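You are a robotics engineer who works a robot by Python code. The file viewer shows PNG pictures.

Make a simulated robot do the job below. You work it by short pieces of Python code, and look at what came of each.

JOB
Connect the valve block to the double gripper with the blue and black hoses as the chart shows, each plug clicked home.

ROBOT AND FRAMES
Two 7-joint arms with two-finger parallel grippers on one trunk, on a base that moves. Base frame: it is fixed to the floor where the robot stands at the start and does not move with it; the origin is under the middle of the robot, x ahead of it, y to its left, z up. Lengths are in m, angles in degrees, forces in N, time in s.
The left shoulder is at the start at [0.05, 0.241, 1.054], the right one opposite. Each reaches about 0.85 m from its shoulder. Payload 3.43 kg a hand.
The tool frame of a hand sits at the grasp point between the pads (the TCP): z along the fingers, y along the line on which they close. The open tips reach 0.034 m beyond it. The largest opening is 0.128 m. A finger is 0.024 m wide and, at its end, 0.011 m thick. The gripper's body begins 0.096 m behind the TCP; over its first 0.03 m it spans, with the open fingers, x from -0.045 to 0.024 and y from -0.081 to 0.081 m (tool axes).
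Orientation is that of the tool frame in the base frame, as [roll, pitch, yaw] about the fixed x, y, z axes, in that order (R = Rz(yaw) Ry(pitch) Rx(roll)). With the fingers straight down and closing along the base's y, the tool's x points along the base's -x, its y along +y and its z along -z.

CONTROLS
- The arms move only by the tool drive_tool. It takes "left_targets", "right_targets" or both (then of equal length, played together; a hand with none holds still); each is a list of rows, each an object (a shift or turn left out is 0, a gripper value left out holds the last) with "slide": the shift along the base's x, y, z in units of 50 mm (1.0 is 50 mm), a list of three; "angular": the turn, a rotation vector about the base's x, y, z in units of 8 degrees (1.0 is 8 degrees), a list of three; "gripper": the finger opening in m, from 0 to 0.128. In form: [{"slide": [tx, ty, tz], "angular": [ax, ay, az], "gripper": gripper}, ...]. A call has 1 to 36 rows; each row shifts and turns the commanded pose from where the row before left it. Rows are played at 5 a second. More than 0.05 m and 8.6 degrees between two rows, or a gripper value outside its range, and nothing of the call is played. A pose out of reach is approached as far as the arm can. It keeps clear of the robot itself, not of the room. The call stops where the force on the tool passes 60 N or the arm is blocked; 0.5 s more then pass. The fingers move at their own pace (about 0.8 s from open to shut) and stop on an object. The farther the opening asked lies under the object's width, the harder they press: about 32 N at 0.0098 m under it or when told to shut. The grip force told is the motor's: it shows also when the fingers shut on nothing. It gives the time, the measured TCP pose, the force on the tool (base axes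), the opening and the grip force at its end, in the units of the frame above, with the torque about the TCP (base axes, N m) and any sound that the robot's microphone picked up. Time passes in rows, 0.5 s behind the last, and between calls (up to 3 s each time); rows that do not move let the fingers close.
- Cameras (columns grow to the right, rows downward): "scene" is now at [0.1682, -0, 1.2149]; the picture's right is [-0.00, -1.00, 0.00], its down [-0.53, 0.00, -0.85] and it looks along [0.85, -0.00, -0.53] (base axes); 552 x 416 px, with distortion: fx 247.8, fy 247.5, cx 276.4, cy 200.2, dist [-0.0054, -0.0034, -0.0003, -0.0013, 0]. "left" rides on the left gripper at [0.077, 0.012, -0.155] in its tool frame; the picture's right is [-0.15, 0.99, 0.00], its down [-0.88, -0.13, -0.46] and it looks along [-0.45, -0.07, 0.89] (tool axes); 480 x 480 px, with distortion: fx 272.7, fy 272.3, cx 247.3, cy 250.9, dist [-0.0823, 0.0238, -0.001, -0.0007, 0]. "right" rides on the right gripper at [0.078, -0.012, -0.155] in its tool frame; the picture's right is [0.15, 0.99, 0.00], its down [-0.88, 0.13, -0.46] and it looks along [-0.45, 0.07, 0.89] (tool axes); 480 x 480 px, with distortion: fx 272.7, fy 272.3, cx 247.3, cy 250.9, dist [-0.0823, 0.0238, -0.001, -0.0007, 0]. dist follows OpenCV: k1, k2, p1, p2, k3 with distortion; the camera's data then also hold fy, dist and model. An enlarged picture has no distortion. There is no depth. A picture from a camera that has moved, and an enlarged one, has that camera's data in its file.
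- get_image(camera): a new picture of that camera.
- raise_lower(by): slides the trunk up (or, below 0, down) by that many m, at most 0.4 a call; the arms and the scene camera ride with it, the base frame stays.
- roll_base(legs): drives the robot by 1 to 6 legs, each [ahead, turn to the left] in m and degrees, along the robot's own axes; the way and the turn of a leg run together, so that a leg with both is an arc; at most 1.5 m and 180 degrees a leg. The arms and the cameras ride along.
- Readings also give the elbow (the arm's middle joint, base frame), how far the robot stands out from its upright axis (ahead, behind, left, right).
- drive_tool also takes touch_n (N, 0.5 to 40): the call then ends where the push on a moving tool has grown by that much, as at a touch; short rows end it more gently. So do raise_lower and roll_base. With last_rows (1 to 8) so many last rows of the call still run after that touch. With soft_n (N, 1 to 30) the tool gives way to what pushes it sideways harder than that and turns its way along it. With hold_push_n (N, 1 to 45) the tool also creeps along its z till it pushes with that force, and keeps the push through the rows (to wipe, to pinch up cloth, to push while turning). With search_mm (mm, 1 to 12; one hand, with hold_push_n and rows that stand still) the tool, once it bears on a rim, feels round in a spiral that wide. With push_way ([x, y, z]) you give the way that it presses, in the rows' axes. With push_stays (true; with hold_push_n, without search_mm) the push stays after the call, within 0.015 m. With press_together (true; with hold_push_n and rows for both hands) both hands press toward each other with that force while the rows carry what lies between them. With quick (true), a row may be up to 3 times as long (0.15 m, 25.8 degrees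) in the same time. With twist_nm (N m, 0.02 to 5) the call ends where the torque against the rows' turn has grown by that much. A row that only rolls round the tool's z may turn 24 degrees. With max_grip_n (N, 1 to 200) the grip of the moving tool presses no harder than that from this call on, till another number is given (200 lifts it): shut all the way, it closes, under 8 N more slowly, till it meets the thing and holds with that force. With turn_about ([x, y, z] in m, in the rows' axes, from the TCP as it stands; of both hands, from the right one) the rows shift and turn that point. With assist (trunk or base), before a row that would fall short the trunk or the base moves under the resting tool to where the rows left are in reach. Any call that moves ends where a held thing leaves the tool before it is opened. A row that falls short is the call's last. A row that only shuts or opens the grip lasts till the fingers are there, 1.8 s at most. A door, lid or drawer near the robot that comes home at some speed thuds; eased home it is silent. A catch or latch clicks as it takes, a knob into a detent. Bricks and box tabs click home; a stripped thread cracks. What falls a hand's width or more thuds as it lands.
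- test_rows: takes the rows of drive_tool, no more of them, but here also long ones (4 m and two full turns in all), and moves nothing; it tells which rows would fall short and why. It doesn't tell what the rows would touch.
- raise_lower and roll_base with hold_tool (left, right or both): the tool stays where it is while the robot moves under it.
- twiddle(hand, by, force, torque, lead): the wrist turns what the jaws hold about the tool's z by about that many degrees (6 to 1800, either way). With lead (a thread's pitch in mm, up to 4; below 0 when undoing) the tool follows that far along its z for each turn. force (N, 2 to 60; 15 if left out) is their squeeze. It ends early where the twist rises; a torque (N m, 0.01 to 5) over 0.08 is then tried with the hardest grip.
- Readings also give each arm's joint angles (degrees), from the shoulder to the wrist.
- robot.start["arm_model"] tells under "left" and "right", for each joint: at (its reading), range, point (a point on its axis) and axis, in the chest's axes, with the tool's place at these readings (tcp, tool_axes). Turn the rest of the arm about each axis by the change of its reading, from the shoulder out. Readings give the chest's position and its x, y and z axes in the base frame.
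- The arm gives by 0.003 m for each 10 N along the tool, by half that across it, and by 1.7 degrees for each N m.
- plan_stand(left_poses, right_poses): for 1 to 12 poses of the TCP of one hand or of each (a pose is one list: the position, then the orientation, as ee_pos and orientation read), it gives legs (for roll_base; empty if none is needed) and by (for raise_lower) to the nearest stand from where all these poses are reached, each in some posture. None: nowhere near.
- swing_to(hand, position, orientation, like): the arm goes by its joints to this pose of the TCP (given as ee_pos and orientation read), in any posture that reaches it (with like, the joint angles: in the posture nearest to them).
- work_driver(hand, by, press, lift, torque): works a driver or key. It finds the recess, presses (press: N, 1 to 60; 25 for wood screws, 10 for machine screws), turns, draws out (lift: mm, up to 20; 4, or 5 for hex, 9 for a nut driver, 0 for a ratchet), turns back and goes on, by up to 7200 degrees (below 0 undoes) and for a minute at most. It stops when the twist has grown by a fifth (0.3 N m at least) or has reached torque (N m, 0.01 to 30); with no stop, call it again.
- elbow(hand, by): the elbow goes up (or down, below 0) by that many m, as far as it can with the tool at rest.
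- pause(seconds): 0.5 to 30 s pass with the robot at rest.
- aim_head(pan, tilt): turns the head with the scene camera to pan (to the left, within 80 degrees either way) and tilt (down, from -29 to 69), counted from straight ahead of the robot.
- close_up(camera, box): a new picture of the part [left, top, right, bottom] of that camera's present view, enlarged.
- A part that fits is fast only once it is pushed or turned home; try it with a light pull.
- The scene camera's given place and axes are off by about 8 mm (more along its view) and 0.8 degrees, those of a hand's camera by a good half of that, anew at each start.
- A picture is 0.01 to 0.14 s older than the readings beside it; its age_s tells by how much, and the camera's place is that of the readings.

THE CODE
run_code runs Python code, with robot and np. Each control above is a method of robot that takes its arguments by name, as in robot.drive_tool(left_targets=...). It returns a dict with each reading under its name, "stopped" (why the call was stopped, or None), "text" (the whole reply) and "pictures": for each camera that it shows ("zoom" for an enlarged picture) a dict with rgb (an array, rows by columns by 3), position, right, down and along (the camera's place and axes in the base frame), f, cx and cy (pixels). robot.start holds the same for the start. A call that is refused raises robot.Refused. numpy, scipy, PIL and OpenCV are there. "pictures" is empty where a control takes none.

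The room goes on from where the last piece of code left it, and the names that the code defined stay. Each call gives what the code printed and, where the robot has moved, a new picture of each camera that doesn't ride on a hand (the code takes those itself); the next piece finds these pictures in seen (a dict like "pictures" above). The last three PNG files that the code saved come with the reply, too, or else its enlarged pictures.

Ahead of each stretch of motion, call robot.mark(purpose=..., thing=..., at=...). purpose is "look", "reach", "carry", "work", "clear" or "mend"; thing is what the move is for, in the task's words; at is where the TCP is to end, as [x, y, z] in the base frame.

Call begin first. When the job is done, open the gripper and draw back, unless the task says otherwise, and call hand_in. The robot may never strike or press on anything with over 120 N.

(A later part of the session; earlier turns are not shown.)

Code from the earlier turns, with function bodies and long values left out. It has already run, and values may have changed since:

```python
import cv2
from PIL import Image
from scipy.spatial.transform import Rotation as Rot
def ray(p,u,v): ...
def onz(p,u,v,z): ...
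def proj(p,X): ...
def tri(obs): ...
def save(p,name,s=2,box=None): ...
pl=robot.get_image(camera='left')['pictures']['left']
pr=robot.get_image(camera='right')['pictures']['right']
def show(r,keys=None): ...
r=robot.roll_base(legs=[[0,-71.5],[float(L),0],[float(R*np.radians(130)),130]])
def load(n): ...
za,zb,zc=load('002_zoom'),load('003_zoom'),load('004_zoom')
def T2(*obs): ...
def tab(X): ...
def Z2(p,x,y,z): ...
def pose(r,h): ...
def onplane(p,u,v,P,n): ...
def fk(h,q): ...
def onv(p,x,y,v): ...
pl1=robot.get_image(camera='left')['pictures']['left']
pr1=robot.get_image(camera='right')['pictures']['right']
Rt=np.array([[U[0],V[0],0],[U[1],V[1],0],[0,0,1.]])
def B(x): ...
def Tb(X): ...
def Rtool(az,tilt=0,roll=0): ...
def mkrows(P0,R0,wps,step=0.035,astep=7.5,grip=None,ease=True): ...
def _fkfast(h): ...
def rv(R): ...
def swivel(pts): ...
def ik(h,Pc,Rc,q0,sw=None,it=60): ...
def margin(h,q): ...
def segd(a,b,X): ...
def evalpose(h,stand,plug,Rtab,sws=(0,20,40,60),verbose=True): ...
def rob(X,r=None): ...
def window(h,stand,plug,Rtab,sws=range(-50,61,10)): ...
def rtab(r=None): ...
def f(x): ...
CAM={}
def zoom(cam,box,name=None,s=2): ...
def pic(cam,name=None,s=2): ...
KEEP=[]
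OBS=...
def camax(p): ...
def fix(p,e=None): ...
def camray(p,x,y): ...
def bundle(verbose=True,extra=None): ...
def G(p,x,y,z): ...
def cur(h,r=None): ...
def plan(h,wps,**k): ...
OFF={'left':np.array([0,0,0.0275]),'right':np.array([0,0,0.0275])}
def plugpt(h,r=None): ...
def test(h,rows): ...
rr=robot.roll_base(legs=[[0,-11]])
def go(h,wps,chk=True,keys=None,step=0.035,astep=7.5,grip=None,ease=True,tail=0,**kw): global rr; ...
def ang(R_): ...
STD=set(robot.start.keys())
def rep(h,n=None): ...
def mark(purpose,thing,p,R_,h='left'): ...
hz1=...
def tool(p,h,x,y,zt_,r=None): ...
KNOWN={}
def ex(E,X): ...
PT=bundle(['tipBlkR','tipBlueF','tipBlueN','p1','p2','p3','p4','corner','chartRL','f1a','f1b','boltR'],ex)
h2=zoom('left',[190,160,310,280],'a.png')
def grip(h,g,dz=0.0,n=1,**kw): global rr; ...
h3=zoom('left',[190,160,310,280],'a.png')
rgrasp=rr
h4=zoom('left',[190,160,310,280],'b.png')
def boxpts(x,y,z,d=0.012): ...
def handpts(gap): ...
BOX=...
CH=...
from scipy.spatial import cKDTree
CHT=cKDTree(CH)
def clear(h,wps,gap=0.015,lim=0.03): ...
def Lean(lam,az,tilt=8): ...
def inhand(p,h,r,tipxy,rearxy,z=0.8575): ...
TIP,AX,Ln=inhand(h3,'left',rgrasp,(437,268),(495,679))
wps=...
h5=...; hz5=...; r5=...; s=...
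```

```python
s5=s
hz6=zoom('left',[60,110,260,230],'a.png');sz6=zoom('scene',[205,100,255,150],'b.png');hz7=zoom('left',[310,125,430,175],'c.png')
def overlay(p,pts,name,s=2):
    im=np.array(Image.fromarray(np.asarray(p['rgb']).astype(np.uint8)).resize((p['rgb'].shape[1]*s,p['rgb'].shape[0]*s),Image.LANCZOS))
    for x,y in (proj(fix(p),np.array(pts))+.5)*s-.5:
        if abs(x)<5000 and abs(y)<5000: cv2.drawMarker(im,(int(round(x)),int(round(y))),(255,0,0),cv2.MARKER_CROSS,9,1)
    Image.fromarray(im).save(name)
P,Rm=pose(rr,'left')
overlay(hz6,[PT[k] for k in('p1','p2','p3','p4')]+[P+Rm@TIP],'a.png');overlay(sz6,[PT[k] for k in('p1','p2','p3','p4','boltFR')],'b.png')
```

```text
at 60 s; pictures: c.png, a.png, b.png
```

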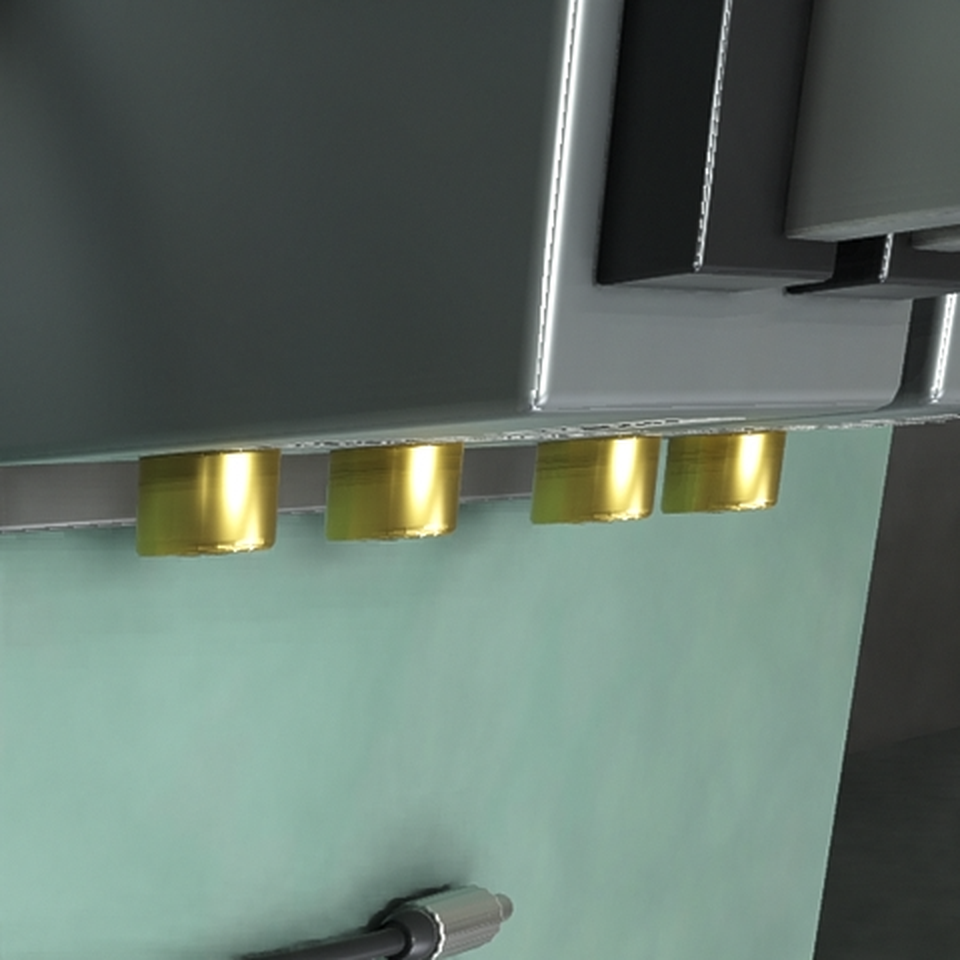

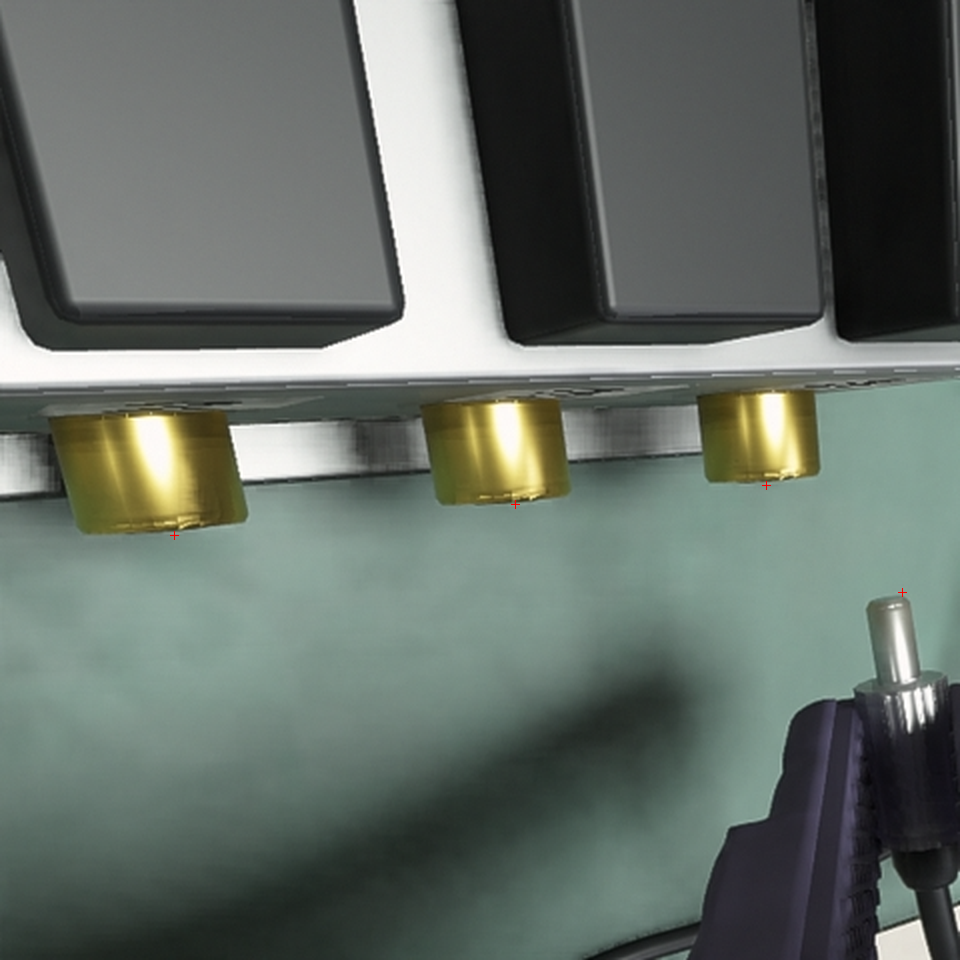

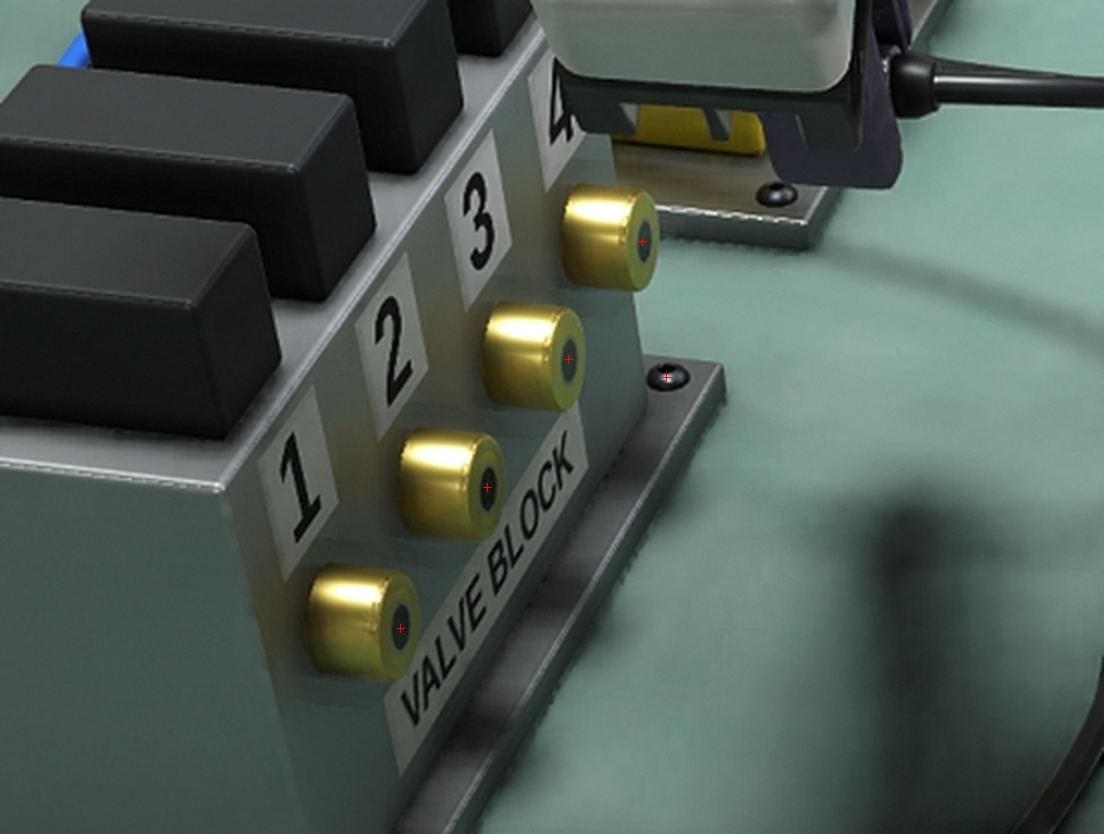

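```python
def camtool(p,r,h):
    P,Rm=pose(r,h);return Rm.T@(np.array(p['position'])-P),Rm.T@camax(p)
for p,r_ in [(pl,robot.start),(h3,rgrasp),(h5,r5),(hz6,r5)]:
    a,b=camtool(p,r_,'left');print(a,b.T.ravel().round(4))
h6=zoom('left',[190,160,310,280],'a.png')
```

```text
[ 0.0784  0.0136 -0.1553] [-0.1457  0.9893  0.0003 -0.8806 -0.1295 -0.4559 -0.4509 -0.0667  0.8901]
[ 0.0782  0.0125 -0.1528] [-0.1458  0.9893  0.0004 -0.8814 -0.1298 -0.4541 -0.4492 -0.0665  0.891 ]
[ 0.0781  0.0104 -0.1561] [-0.1488  0.9888 -0.0005 -0.8809 -0.1329 -0.4541 -0.4491 -0.0671  0.891 ]
[ 0.0781  0.0104 -0.1561] [-0.1488  0.9888 -0.0005 -0.8809 -0.1329 -0.4541 -0.4491 -0.0671  0.891 ]
at 60 s; pictures: a.png
```

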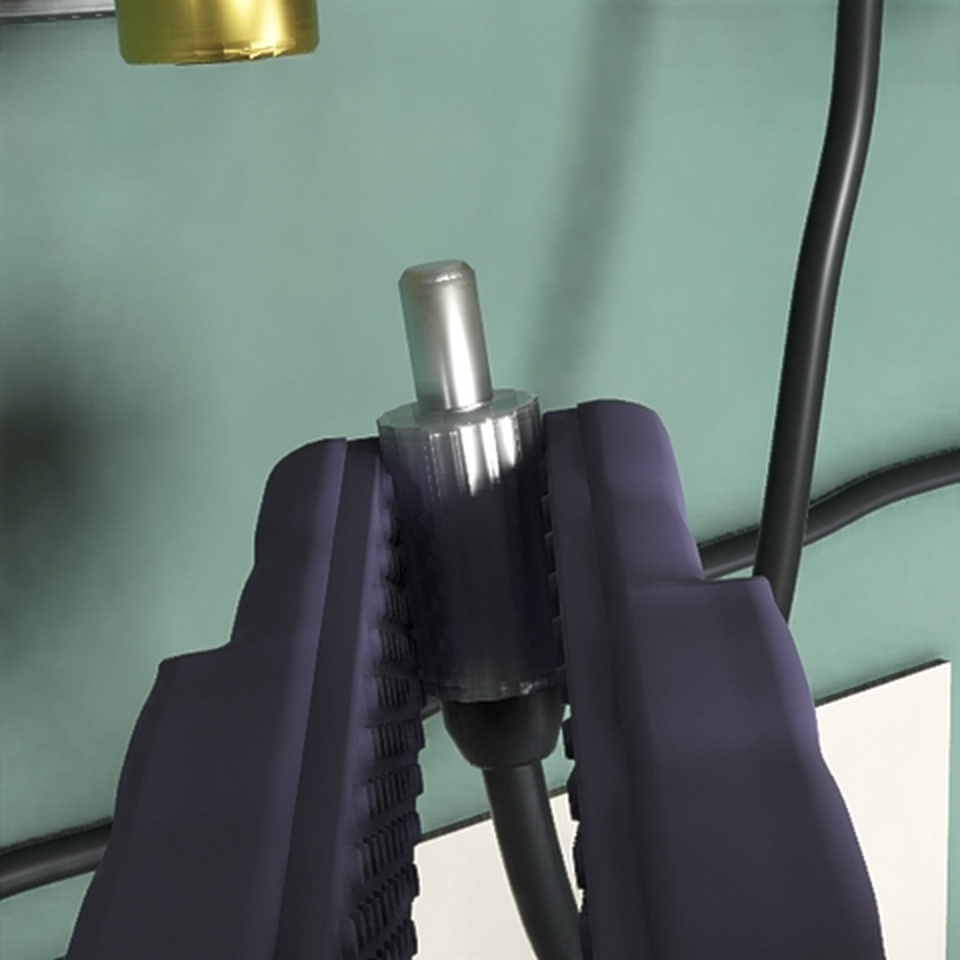

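```python
def orth(A): u,_,vt=np.linalg.svd(A);return u@vt
CT={}
sets=[camtool(p,r_,'left') for p,r_ in [(pl,robot.start),(h3,rgrasp),(h5,r5),(pl1,r)]]
CT['left']=(np.array([0.0775,0.012,-0.155]),orth(np.mean([b for a,b in sets],0)))
sets=[camtool(p,r_,'right') for p,r_ in [(pr,robot.start),(pr1,r)]];print(sets)
CT['right']=(np.array([0.0778,-0.012,-0.155]),orth(np.mean([b for a,b in sets],0)))
def ppose(p):
    h=CAM[id(p)];t,A=CT[h];Rm=orth(camax(p))@A.T;return np.array(p['position'])-Rm@t,Rm
_pose=pose
NOW={}
def pose(r,h):
    if r is rr:
        if NOW.get(h,(None,))[0] is not rr:
            z=robot.get_image(camera=h)['pictures'][h];CAM[id(z)]=h;KEEP.append(z);NOW[h]=(rr,ppose(z),z)
        return NOW[h][1]
    return _pose(r,h)
P,Rm=ppose(hz1);KNOWN['f1a']=P+Rm@[0.012,-0.0189,0.034];KNOWN['f1b']=P+Rm@[0.012,0.0189,0.034]
OBS['p2']+=[(hz6,164,527),(sz6,488,487)];OBS['p3']+=[(hz6,504,500),(sz6,569,359)];OBS['p4']+=[(hz6,763,480),(sz6,644,241)];OBS['p1']+=[(sz6,400,627)]
OBS['boltG']+=[(hz5,622,370),(sz6,776,192)];OBS['boltFR']+=[(sz6,667,375)]
OBS['AO']=[(hz7,204,552),(zc,711,397)];OBS['AC']=[(hz7,391,538),(zc,745,377)];OBS['BO']+=[(hz7,591,521)];OBS['BC']+=[(hz7,719,511)]
PT=bundle(['tipBlkR','p1','p2','p3','p4','AO','AC','BO','BC','f1a','f1b','boltR','boltF','boltG'],ex)
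def inhand(p,tipxy,rearxy,z=0.8575):
    P,Rm=ppose(p);a=onz(fix(p),tipxy[0]/2-.25,tipxy[1]/2-.25,z);b=onz(fix(p),rearxy[0]/2-.25,rearxy[1]/2-.25,z)
    a,b=Rm.T@(a-P),Rm.T@(b-P);return a,(a-b)/np.linalg.norm(a-b),np.linalg.norm(a-b)
TIP,AX,Ln=inhand(h3,(436,268),(495,679));print(TIP,AX,Ln,np.degrees(np.arcsin(AX[1:])))
for p in (h2,h3):
    P,Rm=ppose(p);print(Tb(P+Rm@[0,0,.0275]),Tb(P+Rm@[-.012,0,.034]))
print(plugpt('left'))
```

```text
[(array([ 0.0781, -0.0115, -0.1562]), array([[ 0.1439, -0.8796, -0.4534],
       [ 0.9896,  0.1276,  0.0665],
       [-0.0006, -0.4581,  0.8888]])), (array([ 0.0791, -0.0112, -0.1554]), array([[ 0.1476, -0.8801, -0.4511],
       [ 0.9891,  0.1314,  0.0674],
       [-0.    , -0.4561,  0.8899]]))]
scene [-0.42 -0.44  0.34] [-0.8  0.5 26.2] sd [0.07 0.06 0.04] [1.  1.  0.6]
left [-0.05 -0.18  0.14] [-1.5  1.6 -2.5] sd [0.09 0.07 0.09] [0.6 0.7 0.9]
right [ 0.1  -0.35  0.02] [-5.  -1.4 -0. ] sd [0.29 0.35 0.35] [2.9 2.4 5. ]
boltF [0.4581 0.3888 0.8578] sd [0.7 0.5 1. ] res [0.3 0.2 0.9 0.6 0.3 0.2]
boltR [0.4572 0.4632 0.8584] sd [1.2 0.5 1.2] res [0.4 0.2 0.4 0.1 0.3 0.4 0.5]
boltG [0.7472 0.3886 0.8581] sd [1.8 0.8 1.6] res [0.2 0.4 0.5 0.3 0.2]
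p1 [0.4927 0.3739 0.9116] sd [2.2 0.6 1.6] res [0.1 0.4 0.1 0.3 0. ]
p2 [0.539  0.3743 0.9116] sd [0.8 0.5 1.1] res [0.2 0.4 0.1 0.3 0.5]
p3 [0.585  0.3743 0.9115] sd [0.9 0.6 1.3] res [0.3 0.1 0.2 0.4]
p4 [0.6312 0.3743 0.9113] sd [1.1 0.6 1.3] res [0.2 0.7 0.  0.3]
tipBlkR [0.3207 0.4757 0.857 ] sd [0.6 0.4 1. ] res [0.5 0.8 0.6 1.7 0.5 0.5 1. ]
BO [0.9067 0.3746 0.9109] sd [0.8 0.7 0.9] res [0.2 0.3 0.2 0.1]
BC [0.9568 0.3745 0.9112] sd [0.9 0.7 0.9] res [0.3 1.3 0.2 0. ]
f1a [0.3372 0.4582 0.902 ] sd [0.5 0.5 0.6] res [0.3 0.8]
f1b [0.3347 0.4959 0.9017] sd [0.5 0.5 0.6] res [0.3 0.6]
AO [0.7891 0.3746 0.9116] sd [2.4 1.5 1.9] res [0.  0.1]
AC [0.8392 0.3745 0.9119] sd [2.9 1.7 2. ] res [0.  0.3]
[0.0275 0.0006 0.0311] [0.9898 0.0076 0.1423] 0.038700104127941004 [0.4379 8.1796]
[0.3492 0.4759 0.8587] [0.3601 0.4768 0.8506]
[0.3477 0.4772 0.8572] [0.3586 0.4781 0.8491]
[0.63   0.3287 0.9499]
at 60 s; pictures: none, as the robot has not moved
```

```python
EST={}
def avgR(Rs,w): return orth(sum(a*b for a,b in zip(w,Rs)))
def measure(h):
    z=robot.get_image(camera=h)['pictures'][h];CAM[id(z)]=h;KEEP.append(z);a=ppose(z);b=_pose(rr,h)
    return (a[0]+b[0])/2,avgR([a[1],b[1]],[.5,.5])
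def pose(r,h):
    if r is not rr: return _pose(r,h)
    if EST.get(h,(None,))[0] is not rr: EST[h]=(rr,measure(h))
    return EST[h][1]
def drive(h,rows,free=True,**kw):
    global rr
    P,Rm=pose(rr,h)
    rr=robot.drive_tool(**{h+'_targets':rows},**kw)
    if free and rr['stopped'] is None and not any('short' in k for k in rr):
        for row in rows:
            P=P+0.05*np.array(row.get('slide',[0,0,0]));Rm=Rot.from_rotvec(np.radians(8*np.array(row.get('angular',[0,0,0])))).as_matrix()@Rm
        Pm,Rmm=measure(h);print(' dev from rows (mm)',(Rt.T@(Pm-P)*1e3).round(1),np.degrees(Rt.T@rv(Rmm@Rm.T)).round(2))
        w=0.55 if np.linalg.norm(Pm-P)<0.0025 else 0.15
        EST[h]=(rr,(w*P+(1-w)*Pm,avgR([Rm,Rmm],[w,1-w])))
    rep(h,len(rows))
def go(h,wps,chk=True,step=0.035,astep=7.5,grip=None,ease=True,tail=0,free=True,**kw):
    rows=plan(h,wps,step=step,astep=astep,grip=grip,ease=ease)
    if chk:
        t=test(h,rows)
        if not t.startswith('every'): print('NOT MOVED',t);return False
    drive(h,rows+[dict(slide=[0,0,0]) for _ in range(tail)],free=free,**kw);return True
def grip(h,g,dz=0.0,n=1,**kw): drive(h,[dict(slide=[0,0,dz/0.05],gripper=g)]+[dict(slide=[0,0,0])]*n,**kw)
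STD|={'stops so far',"left joints allow a turn about the tool's z of","right joints allow a turn about the tool's z of"}
PORT={k:np.array([u_,0.3743,0.9114]) for k,u_ in dict(p1=0.493,p2=0.539,p3=0.585,p4=0.631,AO=0.7895,AC=0.8395,BO=0.9068,BC=0.9568).items()}
OFF['left']=np.array([0.0281,0.0003,0.0322])
Ri=Lean(39,90,8.1)
mark('carry','black hose, left plug',PORT['p4']-[0,0.006,0],Ri)
go('left',[(PORT['p4']+[0,-0.012,0.012],Ri),(PORT['p4']-[0,0.006,0],Ri)],step=0.015,tail=1)
h7=zoom('left',[200,150,300,250],'a.png');sz7=zoom('scene',[205,100,255,150],'b.png')
```

```text
dev from rows (mm) [-0.7 -0.5 -1.2] [ 0.15 -0.15 -0.09]
rows 5 t 61.7 stopped: None
 plugpt [0.6308 0.3681 0.9109] ang [ 89.9   8.2 -39.1] F [-0.1 -0.3  0. ] M [0.   0.01 0.01] gap 0.0135 grip 31.9
 q [84.1, 42.5, -109.3, 35.7, 78.9, -40.0, -55.9] elbow [0.183 0.359 1.199] chest z 1.225
at 62 s; pictures: scene, a.png, b.png
```

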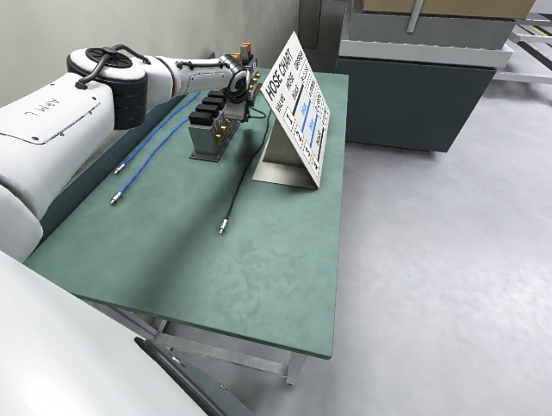

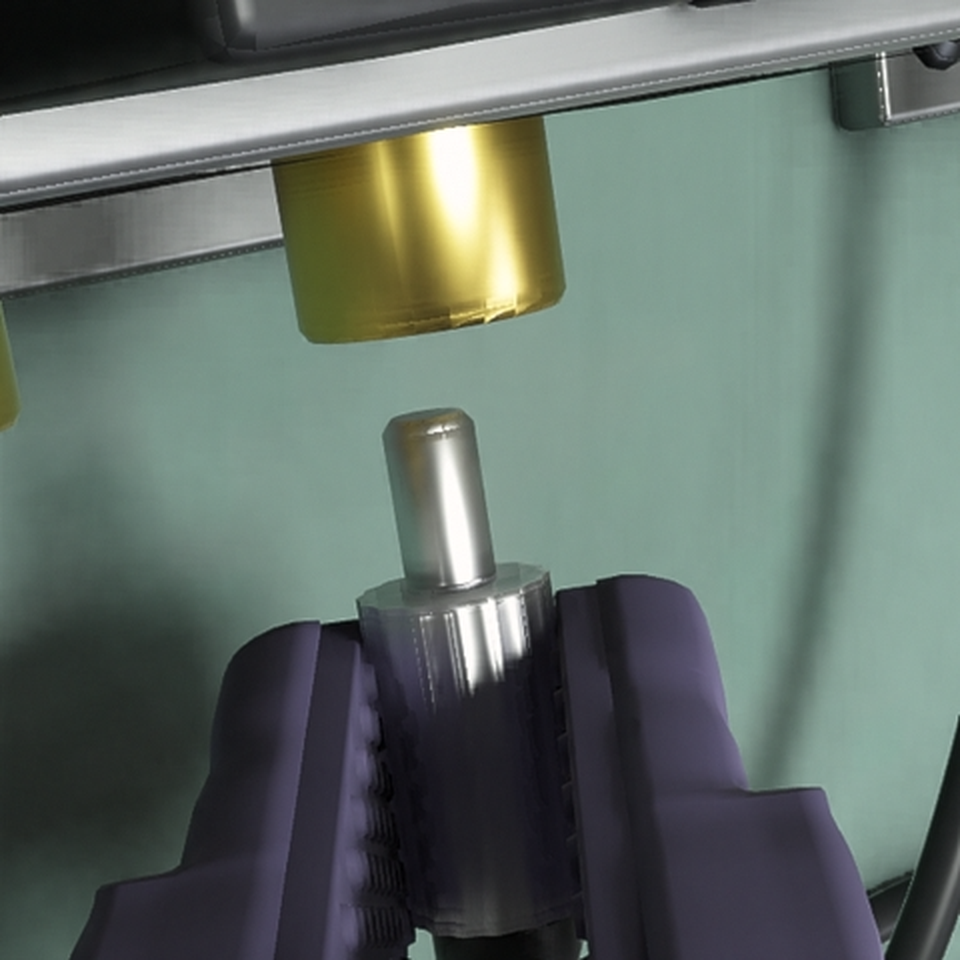

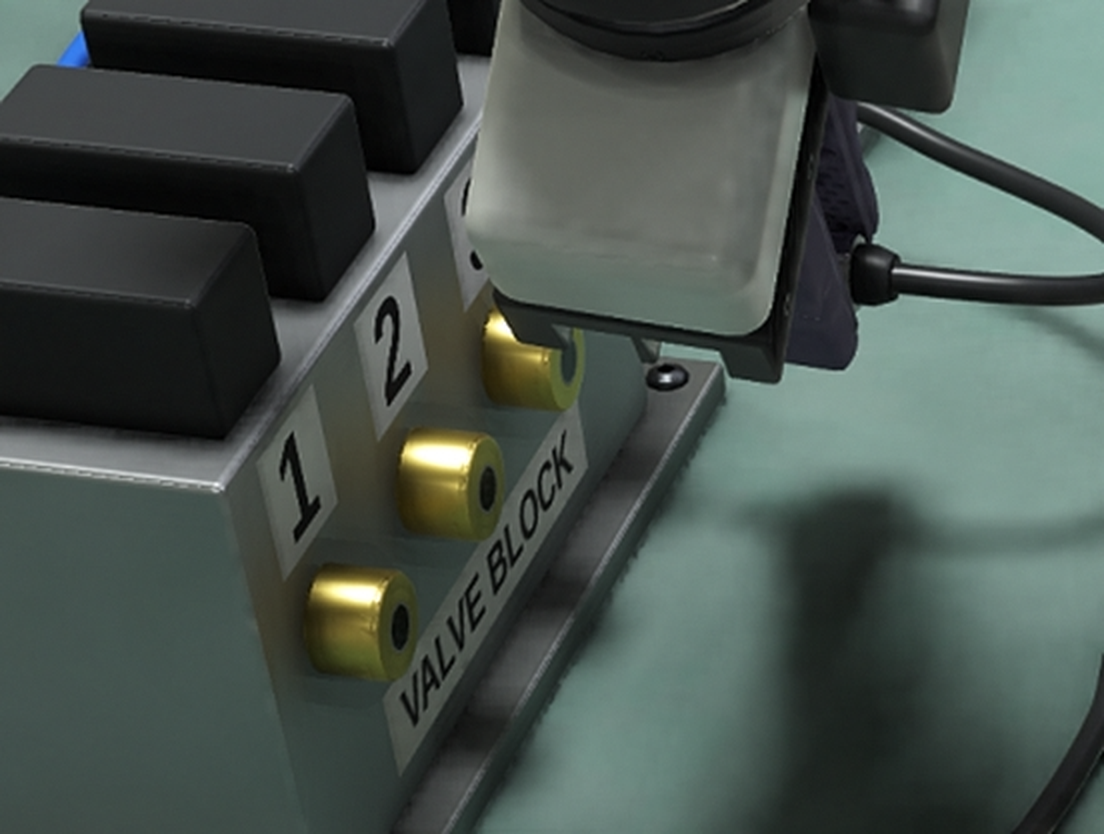

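```python
def rayT(p,x,y):
    o,d=ray(fix(p),x/2-.25,y/2-.25);return Tb(o),Rt.T@d
def offs(p,portxy,plugxy,port,back):
    """signed miss of a plug-axis pixel from the port's axis, across the line of sight: n.(du,dz)=m"""
    o,d1=rayT(p,*portxy);_,d2=rayT(p,*plugxy)
    n=np.cross(d1,[0,1,0]);n/=np.linalg.norm(n)
    X=np.array(port)-[0,back,0];t=(X-o)@d2
    gapv=((o+d2*((np.array(port)-o)@np.cross(n,[0,1,0]))/(d2@np.cross(n,[0,1,0])))-(o+d1*((np.array(port)-o)@np.cross(n,[0,1,0]))/(d1@np.cross(n,[0,1,0]))))[1]
    return n[[0,2]],float(n@d2*t),gapv
a=offs(h7,(433,314),(428,419),PORT['p4'],0.007);a2=offs(h7,(433,314),(454,586),PORT['p4'],0.019);b=offs(sz7,(644,241),(890,277),PORT['p4'],0.055)
print(a,a2,b)
print('du,dz',np.linalg.solve([a[0],b[0]],[a[1],b[1]]))
print('port seen at',G(h7,433,314,0.9114),'tip',G(h7,428,419,0.9114))
```

```text
(array([0.8014, 0.5981]), -0.0015379593013982432, np.float64(-0.0074602263574662375)) (array([0.8014, 0.5981]), -0.0015146229829004286, np.float64(-0.020129056785239186)) (array([0.5115, 0.8593]), -0.001861702000451556, np.float64(-0.052052845234046186))
du,dz [-0.0005 -0.0018]
port seen at [0.6314 0.3743 0.9114] tip [0.6295 0.367  0.9114]
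at 62 s; pictures: none, as the robot has not moved
```

```python
def rel(h,ds,free=True,tail=0,**kw):
    rows=[dict(slide=[float(x) for x in Rt@np.array(d,float)/0.05]) for d in ds]+[dict(slide=[0,0,0])]*tail
    drive(h,rows,free=free,**kw)
mark('work','black hose, left plug into valve port 4',PORT['p4']+[0,0.0127,0],Ri)
rel('left',[(0.00075,0.002,0.00156),(0,0.002,0)]+[(0,0.002,0)]*9,free=False,touch_n=8)
print(rr['text'][-400:])
h8=zoom('left',[200,150,300,250],'a.png');sz8=zoom('scene',[205,100,255,150],'b.png')
```

```text
rows 11 t 64.4 stopped: None
 plugpt [0.632  0.3818 0.9124] ang [ 89.6   7.6 -39.2] F [-0.1 -7.8 -1.1] M [-0.18  0.02 -0.12] gap 0.0135 grip 31.6
 q [83.7, 44.3, -107.6, 35.4, 80.6, -39.4, -59.7] elbow [0.182 0.368 1.195] chest z 1.225
lbow: [0.1783, -0.4315, 1.3444]
left joints allow a turn about the tool's z of: [110.0, -230.0]
trunk travel left (down, up): [-0.395, 0.006]
robot x, y, heading: [0.3612, 0.0341, -55.1]
stands out: [0.724, 0.28, 0.63, 0.481]
chest position: [0.3602, 0.0324, 1.225]
chest axes: [[0.5696, -0.822, -0.0004], [0.822, 0.5696, 0.0005], [-0.0002, -0.0006, 1.0]]
head pan, tilt: [36.0, 47.9]
stops so far: 1
at 64 s; pictures: scene, a.png, b.png
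```

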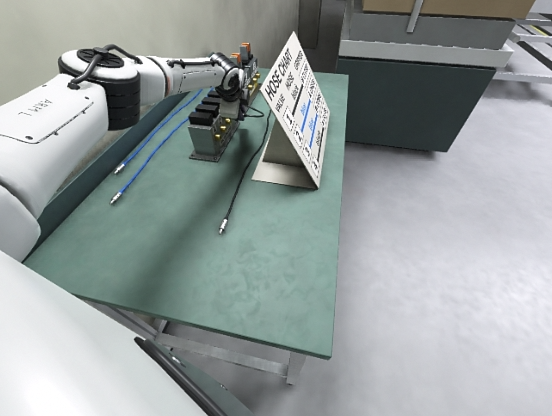

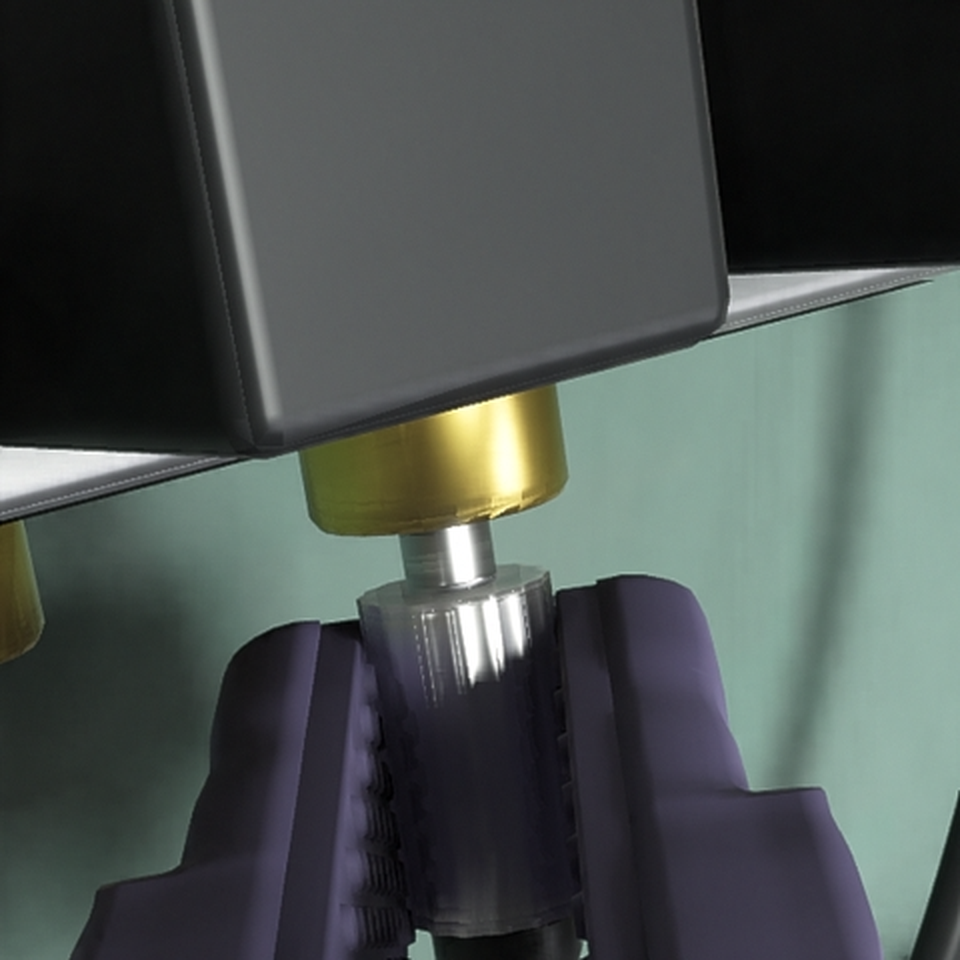

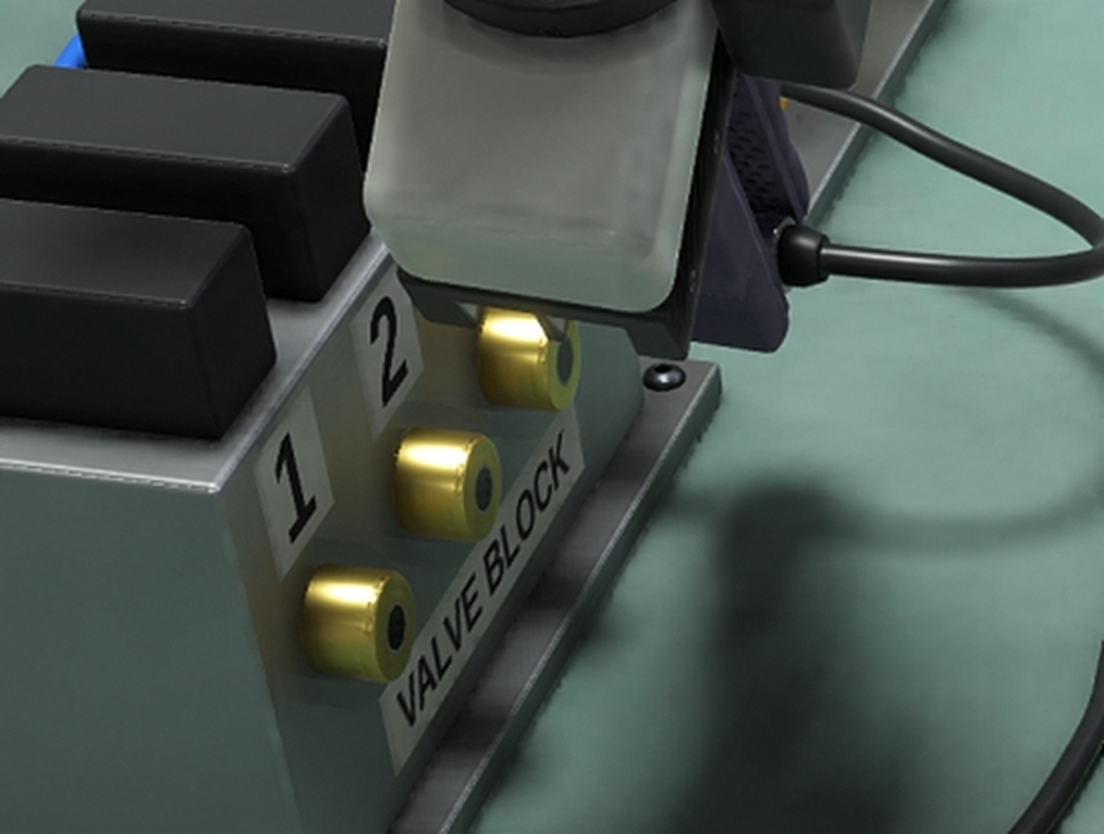

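```python
rel('left',[(0,0.002,0)]*9,free=False,touch_n=18)
h8=zoom('left',[200,150,300,250],'a.png');sz8=zoom('scene',[205,100,255,150],'b.png')
```

```text
rows 9 t 66.6 stopped: None
 plugpt [0.6318 0.3877 0.9117] ang [ 89.6   6.4 -39. ] F [ -2.1 -20.2  -4.1] M [-0.43  0.13 -0.17] gap 0.0135 grip 31.5
 q [83.0, 45.3, -105.7, 34.7, 82.8, -38.9, -63.7] elbow [0.177 0.376 1.19 ] chest z 1.2264
 > heard snap
at 67 s; pictures: scene, a.png, b.png
```

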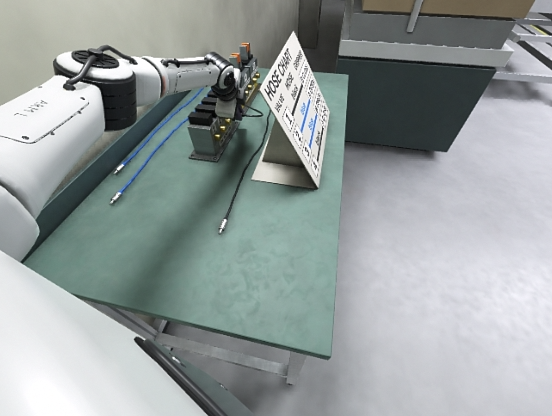

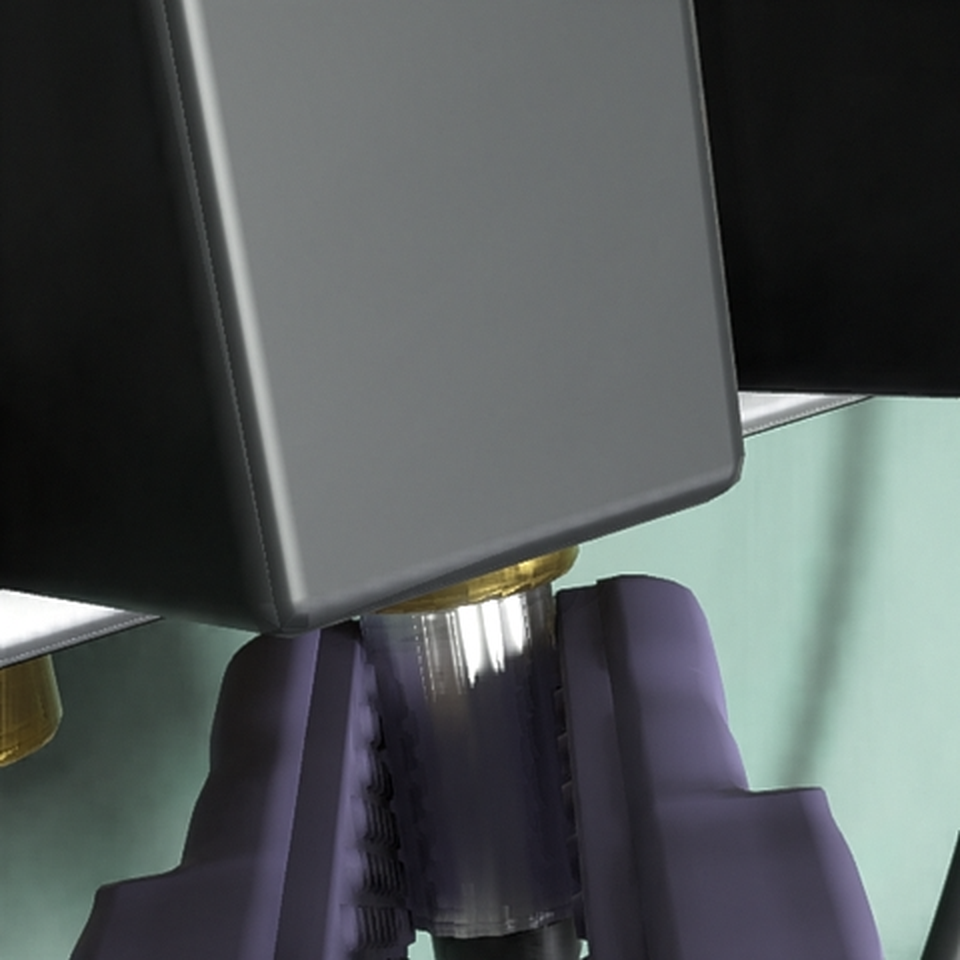

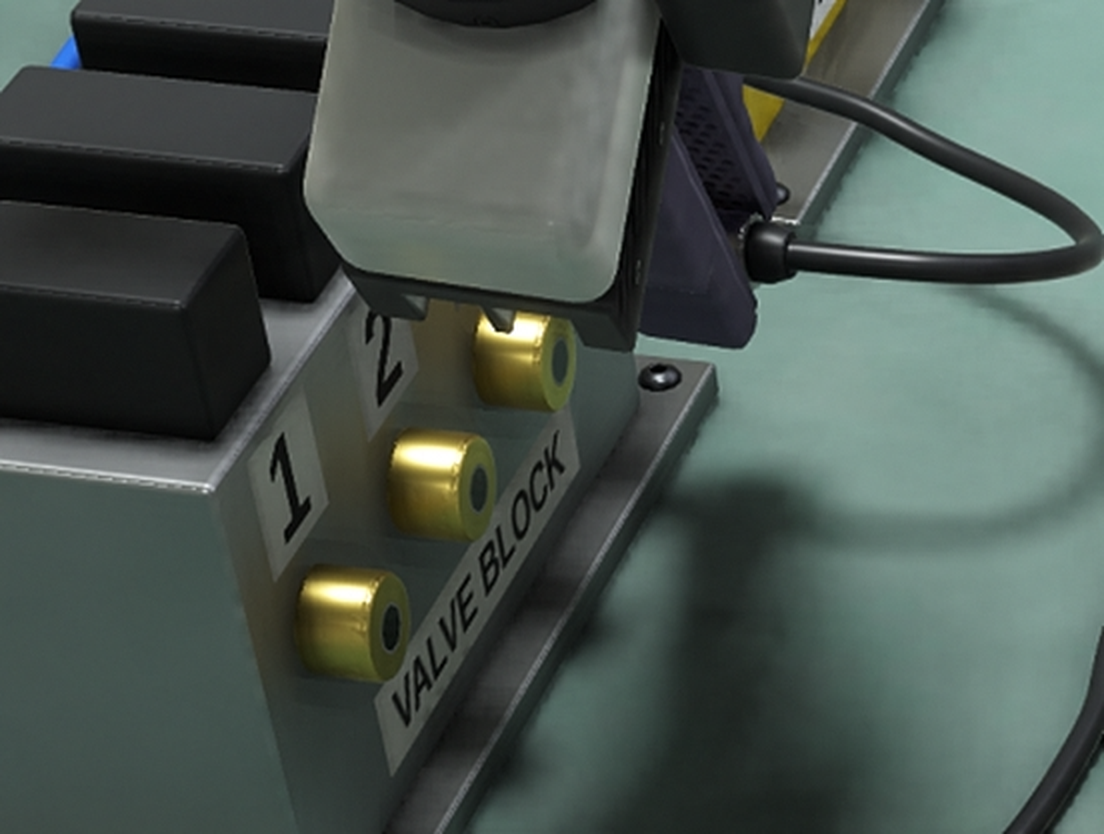

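```python
rel('left',[(0,-0.007,0)]*3+[(0,-0.003,0)]*3,free=False,tail=2)
h8=zoom('left',[200,150,300,250],'a.png')
```

```text
rows 8 t 68.3 stopped: None
 plugpt [0.6315 0.3874 0.9124] ang [ 90.    9.1 -39.2] F [ 3.5 10.2 -1.9] M [ 0.15 -0.    0.08] gap 0.0135 grip 31.7
 q [84.8, 43.3, -111.4, 34.8, 81.0, -39.5, -57.3] elbow [0.182 0.365 1.195] chest z 1.2262
 > left_mean force [8.22, 6.49, -1.65]
 > right_mean force [-0.09, -0.27, -0.08]
at 68 s; pictures: scene, a.png
```

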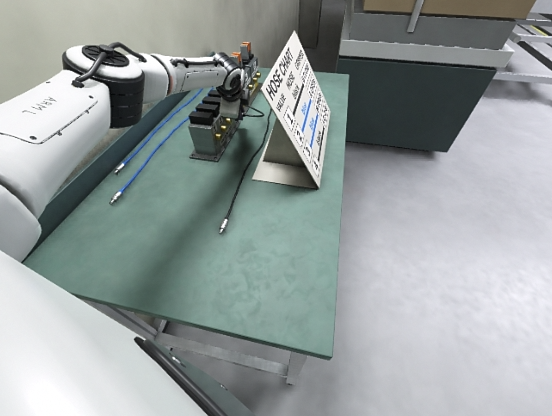

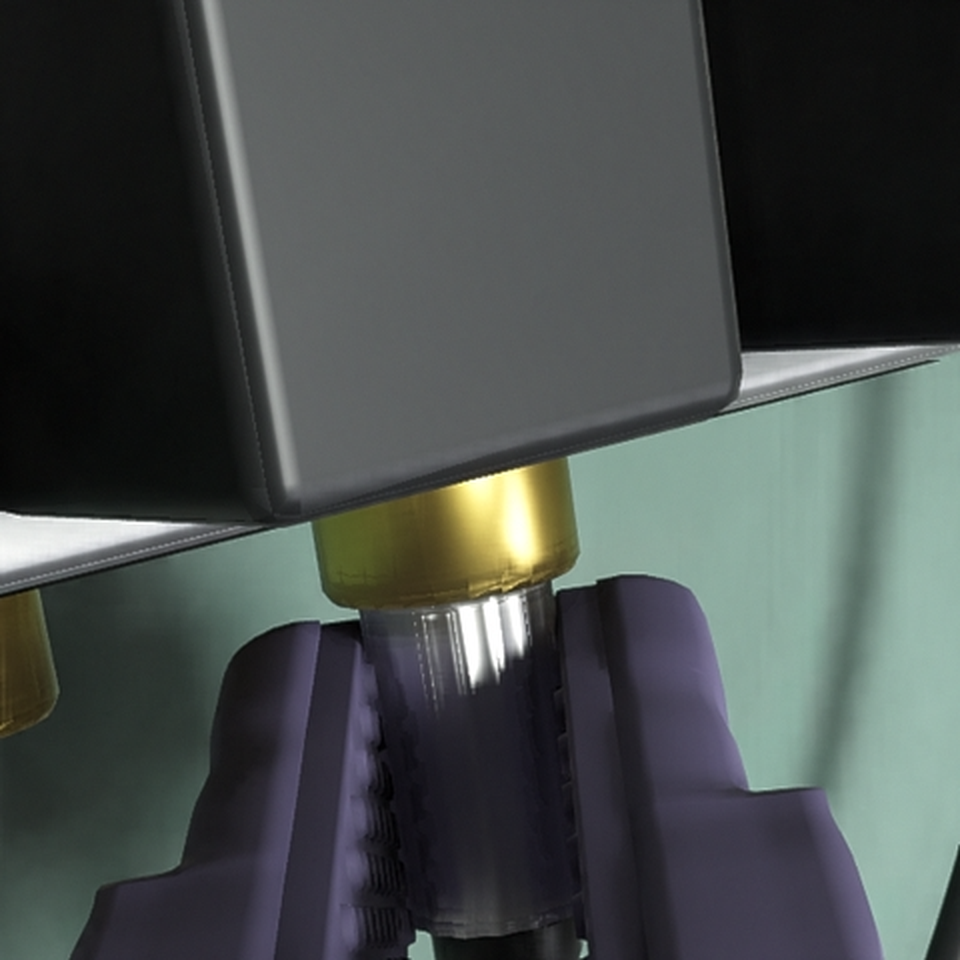

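```python
def release(h,dv,g=0.03):
    drive(h,[dict(slide=[float(x) for x in Rt@np.array([0,dv,0])/0.05]),dict(slide=[0,0,0]),dict(slide=[0,0,0],gripper=g)],free=False)
G0=np.array([0,0,0.0275])
mark('clear','black hose, left plug',PORT['p4']+[0,0.0127,0]-0.05*Ri[:,2],Ri)
release('left',0.009)
OFF['left']=G0.copy()
p_=plugpt('left');R_=cur('left')[1]
pg=np.array([0.2374+0.0162,0.5888,0.8585]);Rg=Rtool(181,8,0)
wps=[(p_-0.035*R_[:,2]+[0,-0.004,0],R_),((0.53,0.345,1.02),Lean(24,105)),((0.36,0.47,1.02),Lean(0,150)),(pg+[0,-0.01,0.07],Rg),(pg+[0,0,0.035],Rg)]
clear('left',wps,0.03);print(test('left',plan('left',wps+[(pg,Rg)])))
```

```text
rows 3 t 69.6 stopped: None
 plugpt [0.6311 0.3847 0.9142] ang [ 89.4   8.7 -39.2] F [ 0.4  0.  -0.1] M [0.01 0.02 0.  ] gap 0.0292 grip 0.0
 q [84.8, 43.8, -110.7, 35.2, 81.6, -39.3, -58.7] elbow [0.181 0.364 1.197] chest z 1.2253
 > left_mean force [1.14, 0.92, -1.16]
 > right_mean force [0.05, 0.18, -0.25]
clear {('finger', 'valve'): (0.022, 0.02), ('finger', 'sol'): (0.026, 0.02), ('finger', 'boss1'): (0.028, 0.02), ('finger', 'boss2'): (0.01, 0.02), ('finger', 'boss3'): (0.009, 0.02)}
every row is in reach
at 70 s; pictures: scene
```

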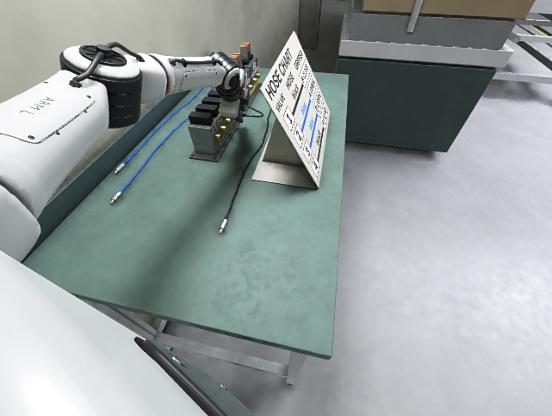

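```python
mark('reach','blue hose, left plug',pg,Rg)
go('left',wps,step=0.04,astep=8)
h1=pic('left','l.png');hz1=zoom('left',[190,140,310,260],'a.png');s=zoom('scene',[165,30,305,170],'b.png')
```

```text
dev from rows (mm) [ 0.1 -0.3  1.4] [-0.4  -0.17  0.15]
rows 17 t 73.3 stopped: None
 plugpt [0.2537 0.5886 0.8941] ang [181.1   7.9   0.2] F [ 0.9 -0.1 -0.4] M [0.02 0.   0.02] gap 0.0292 grip 0.0
 q [102.9, 96.6, -113.2, 71.9, 92.3, -87.6, 0.2] elbow [-0.004  0.566  1.207] chest z 1.2213
at 73 s; pictures: scene, l.png, a.png, b.png
```

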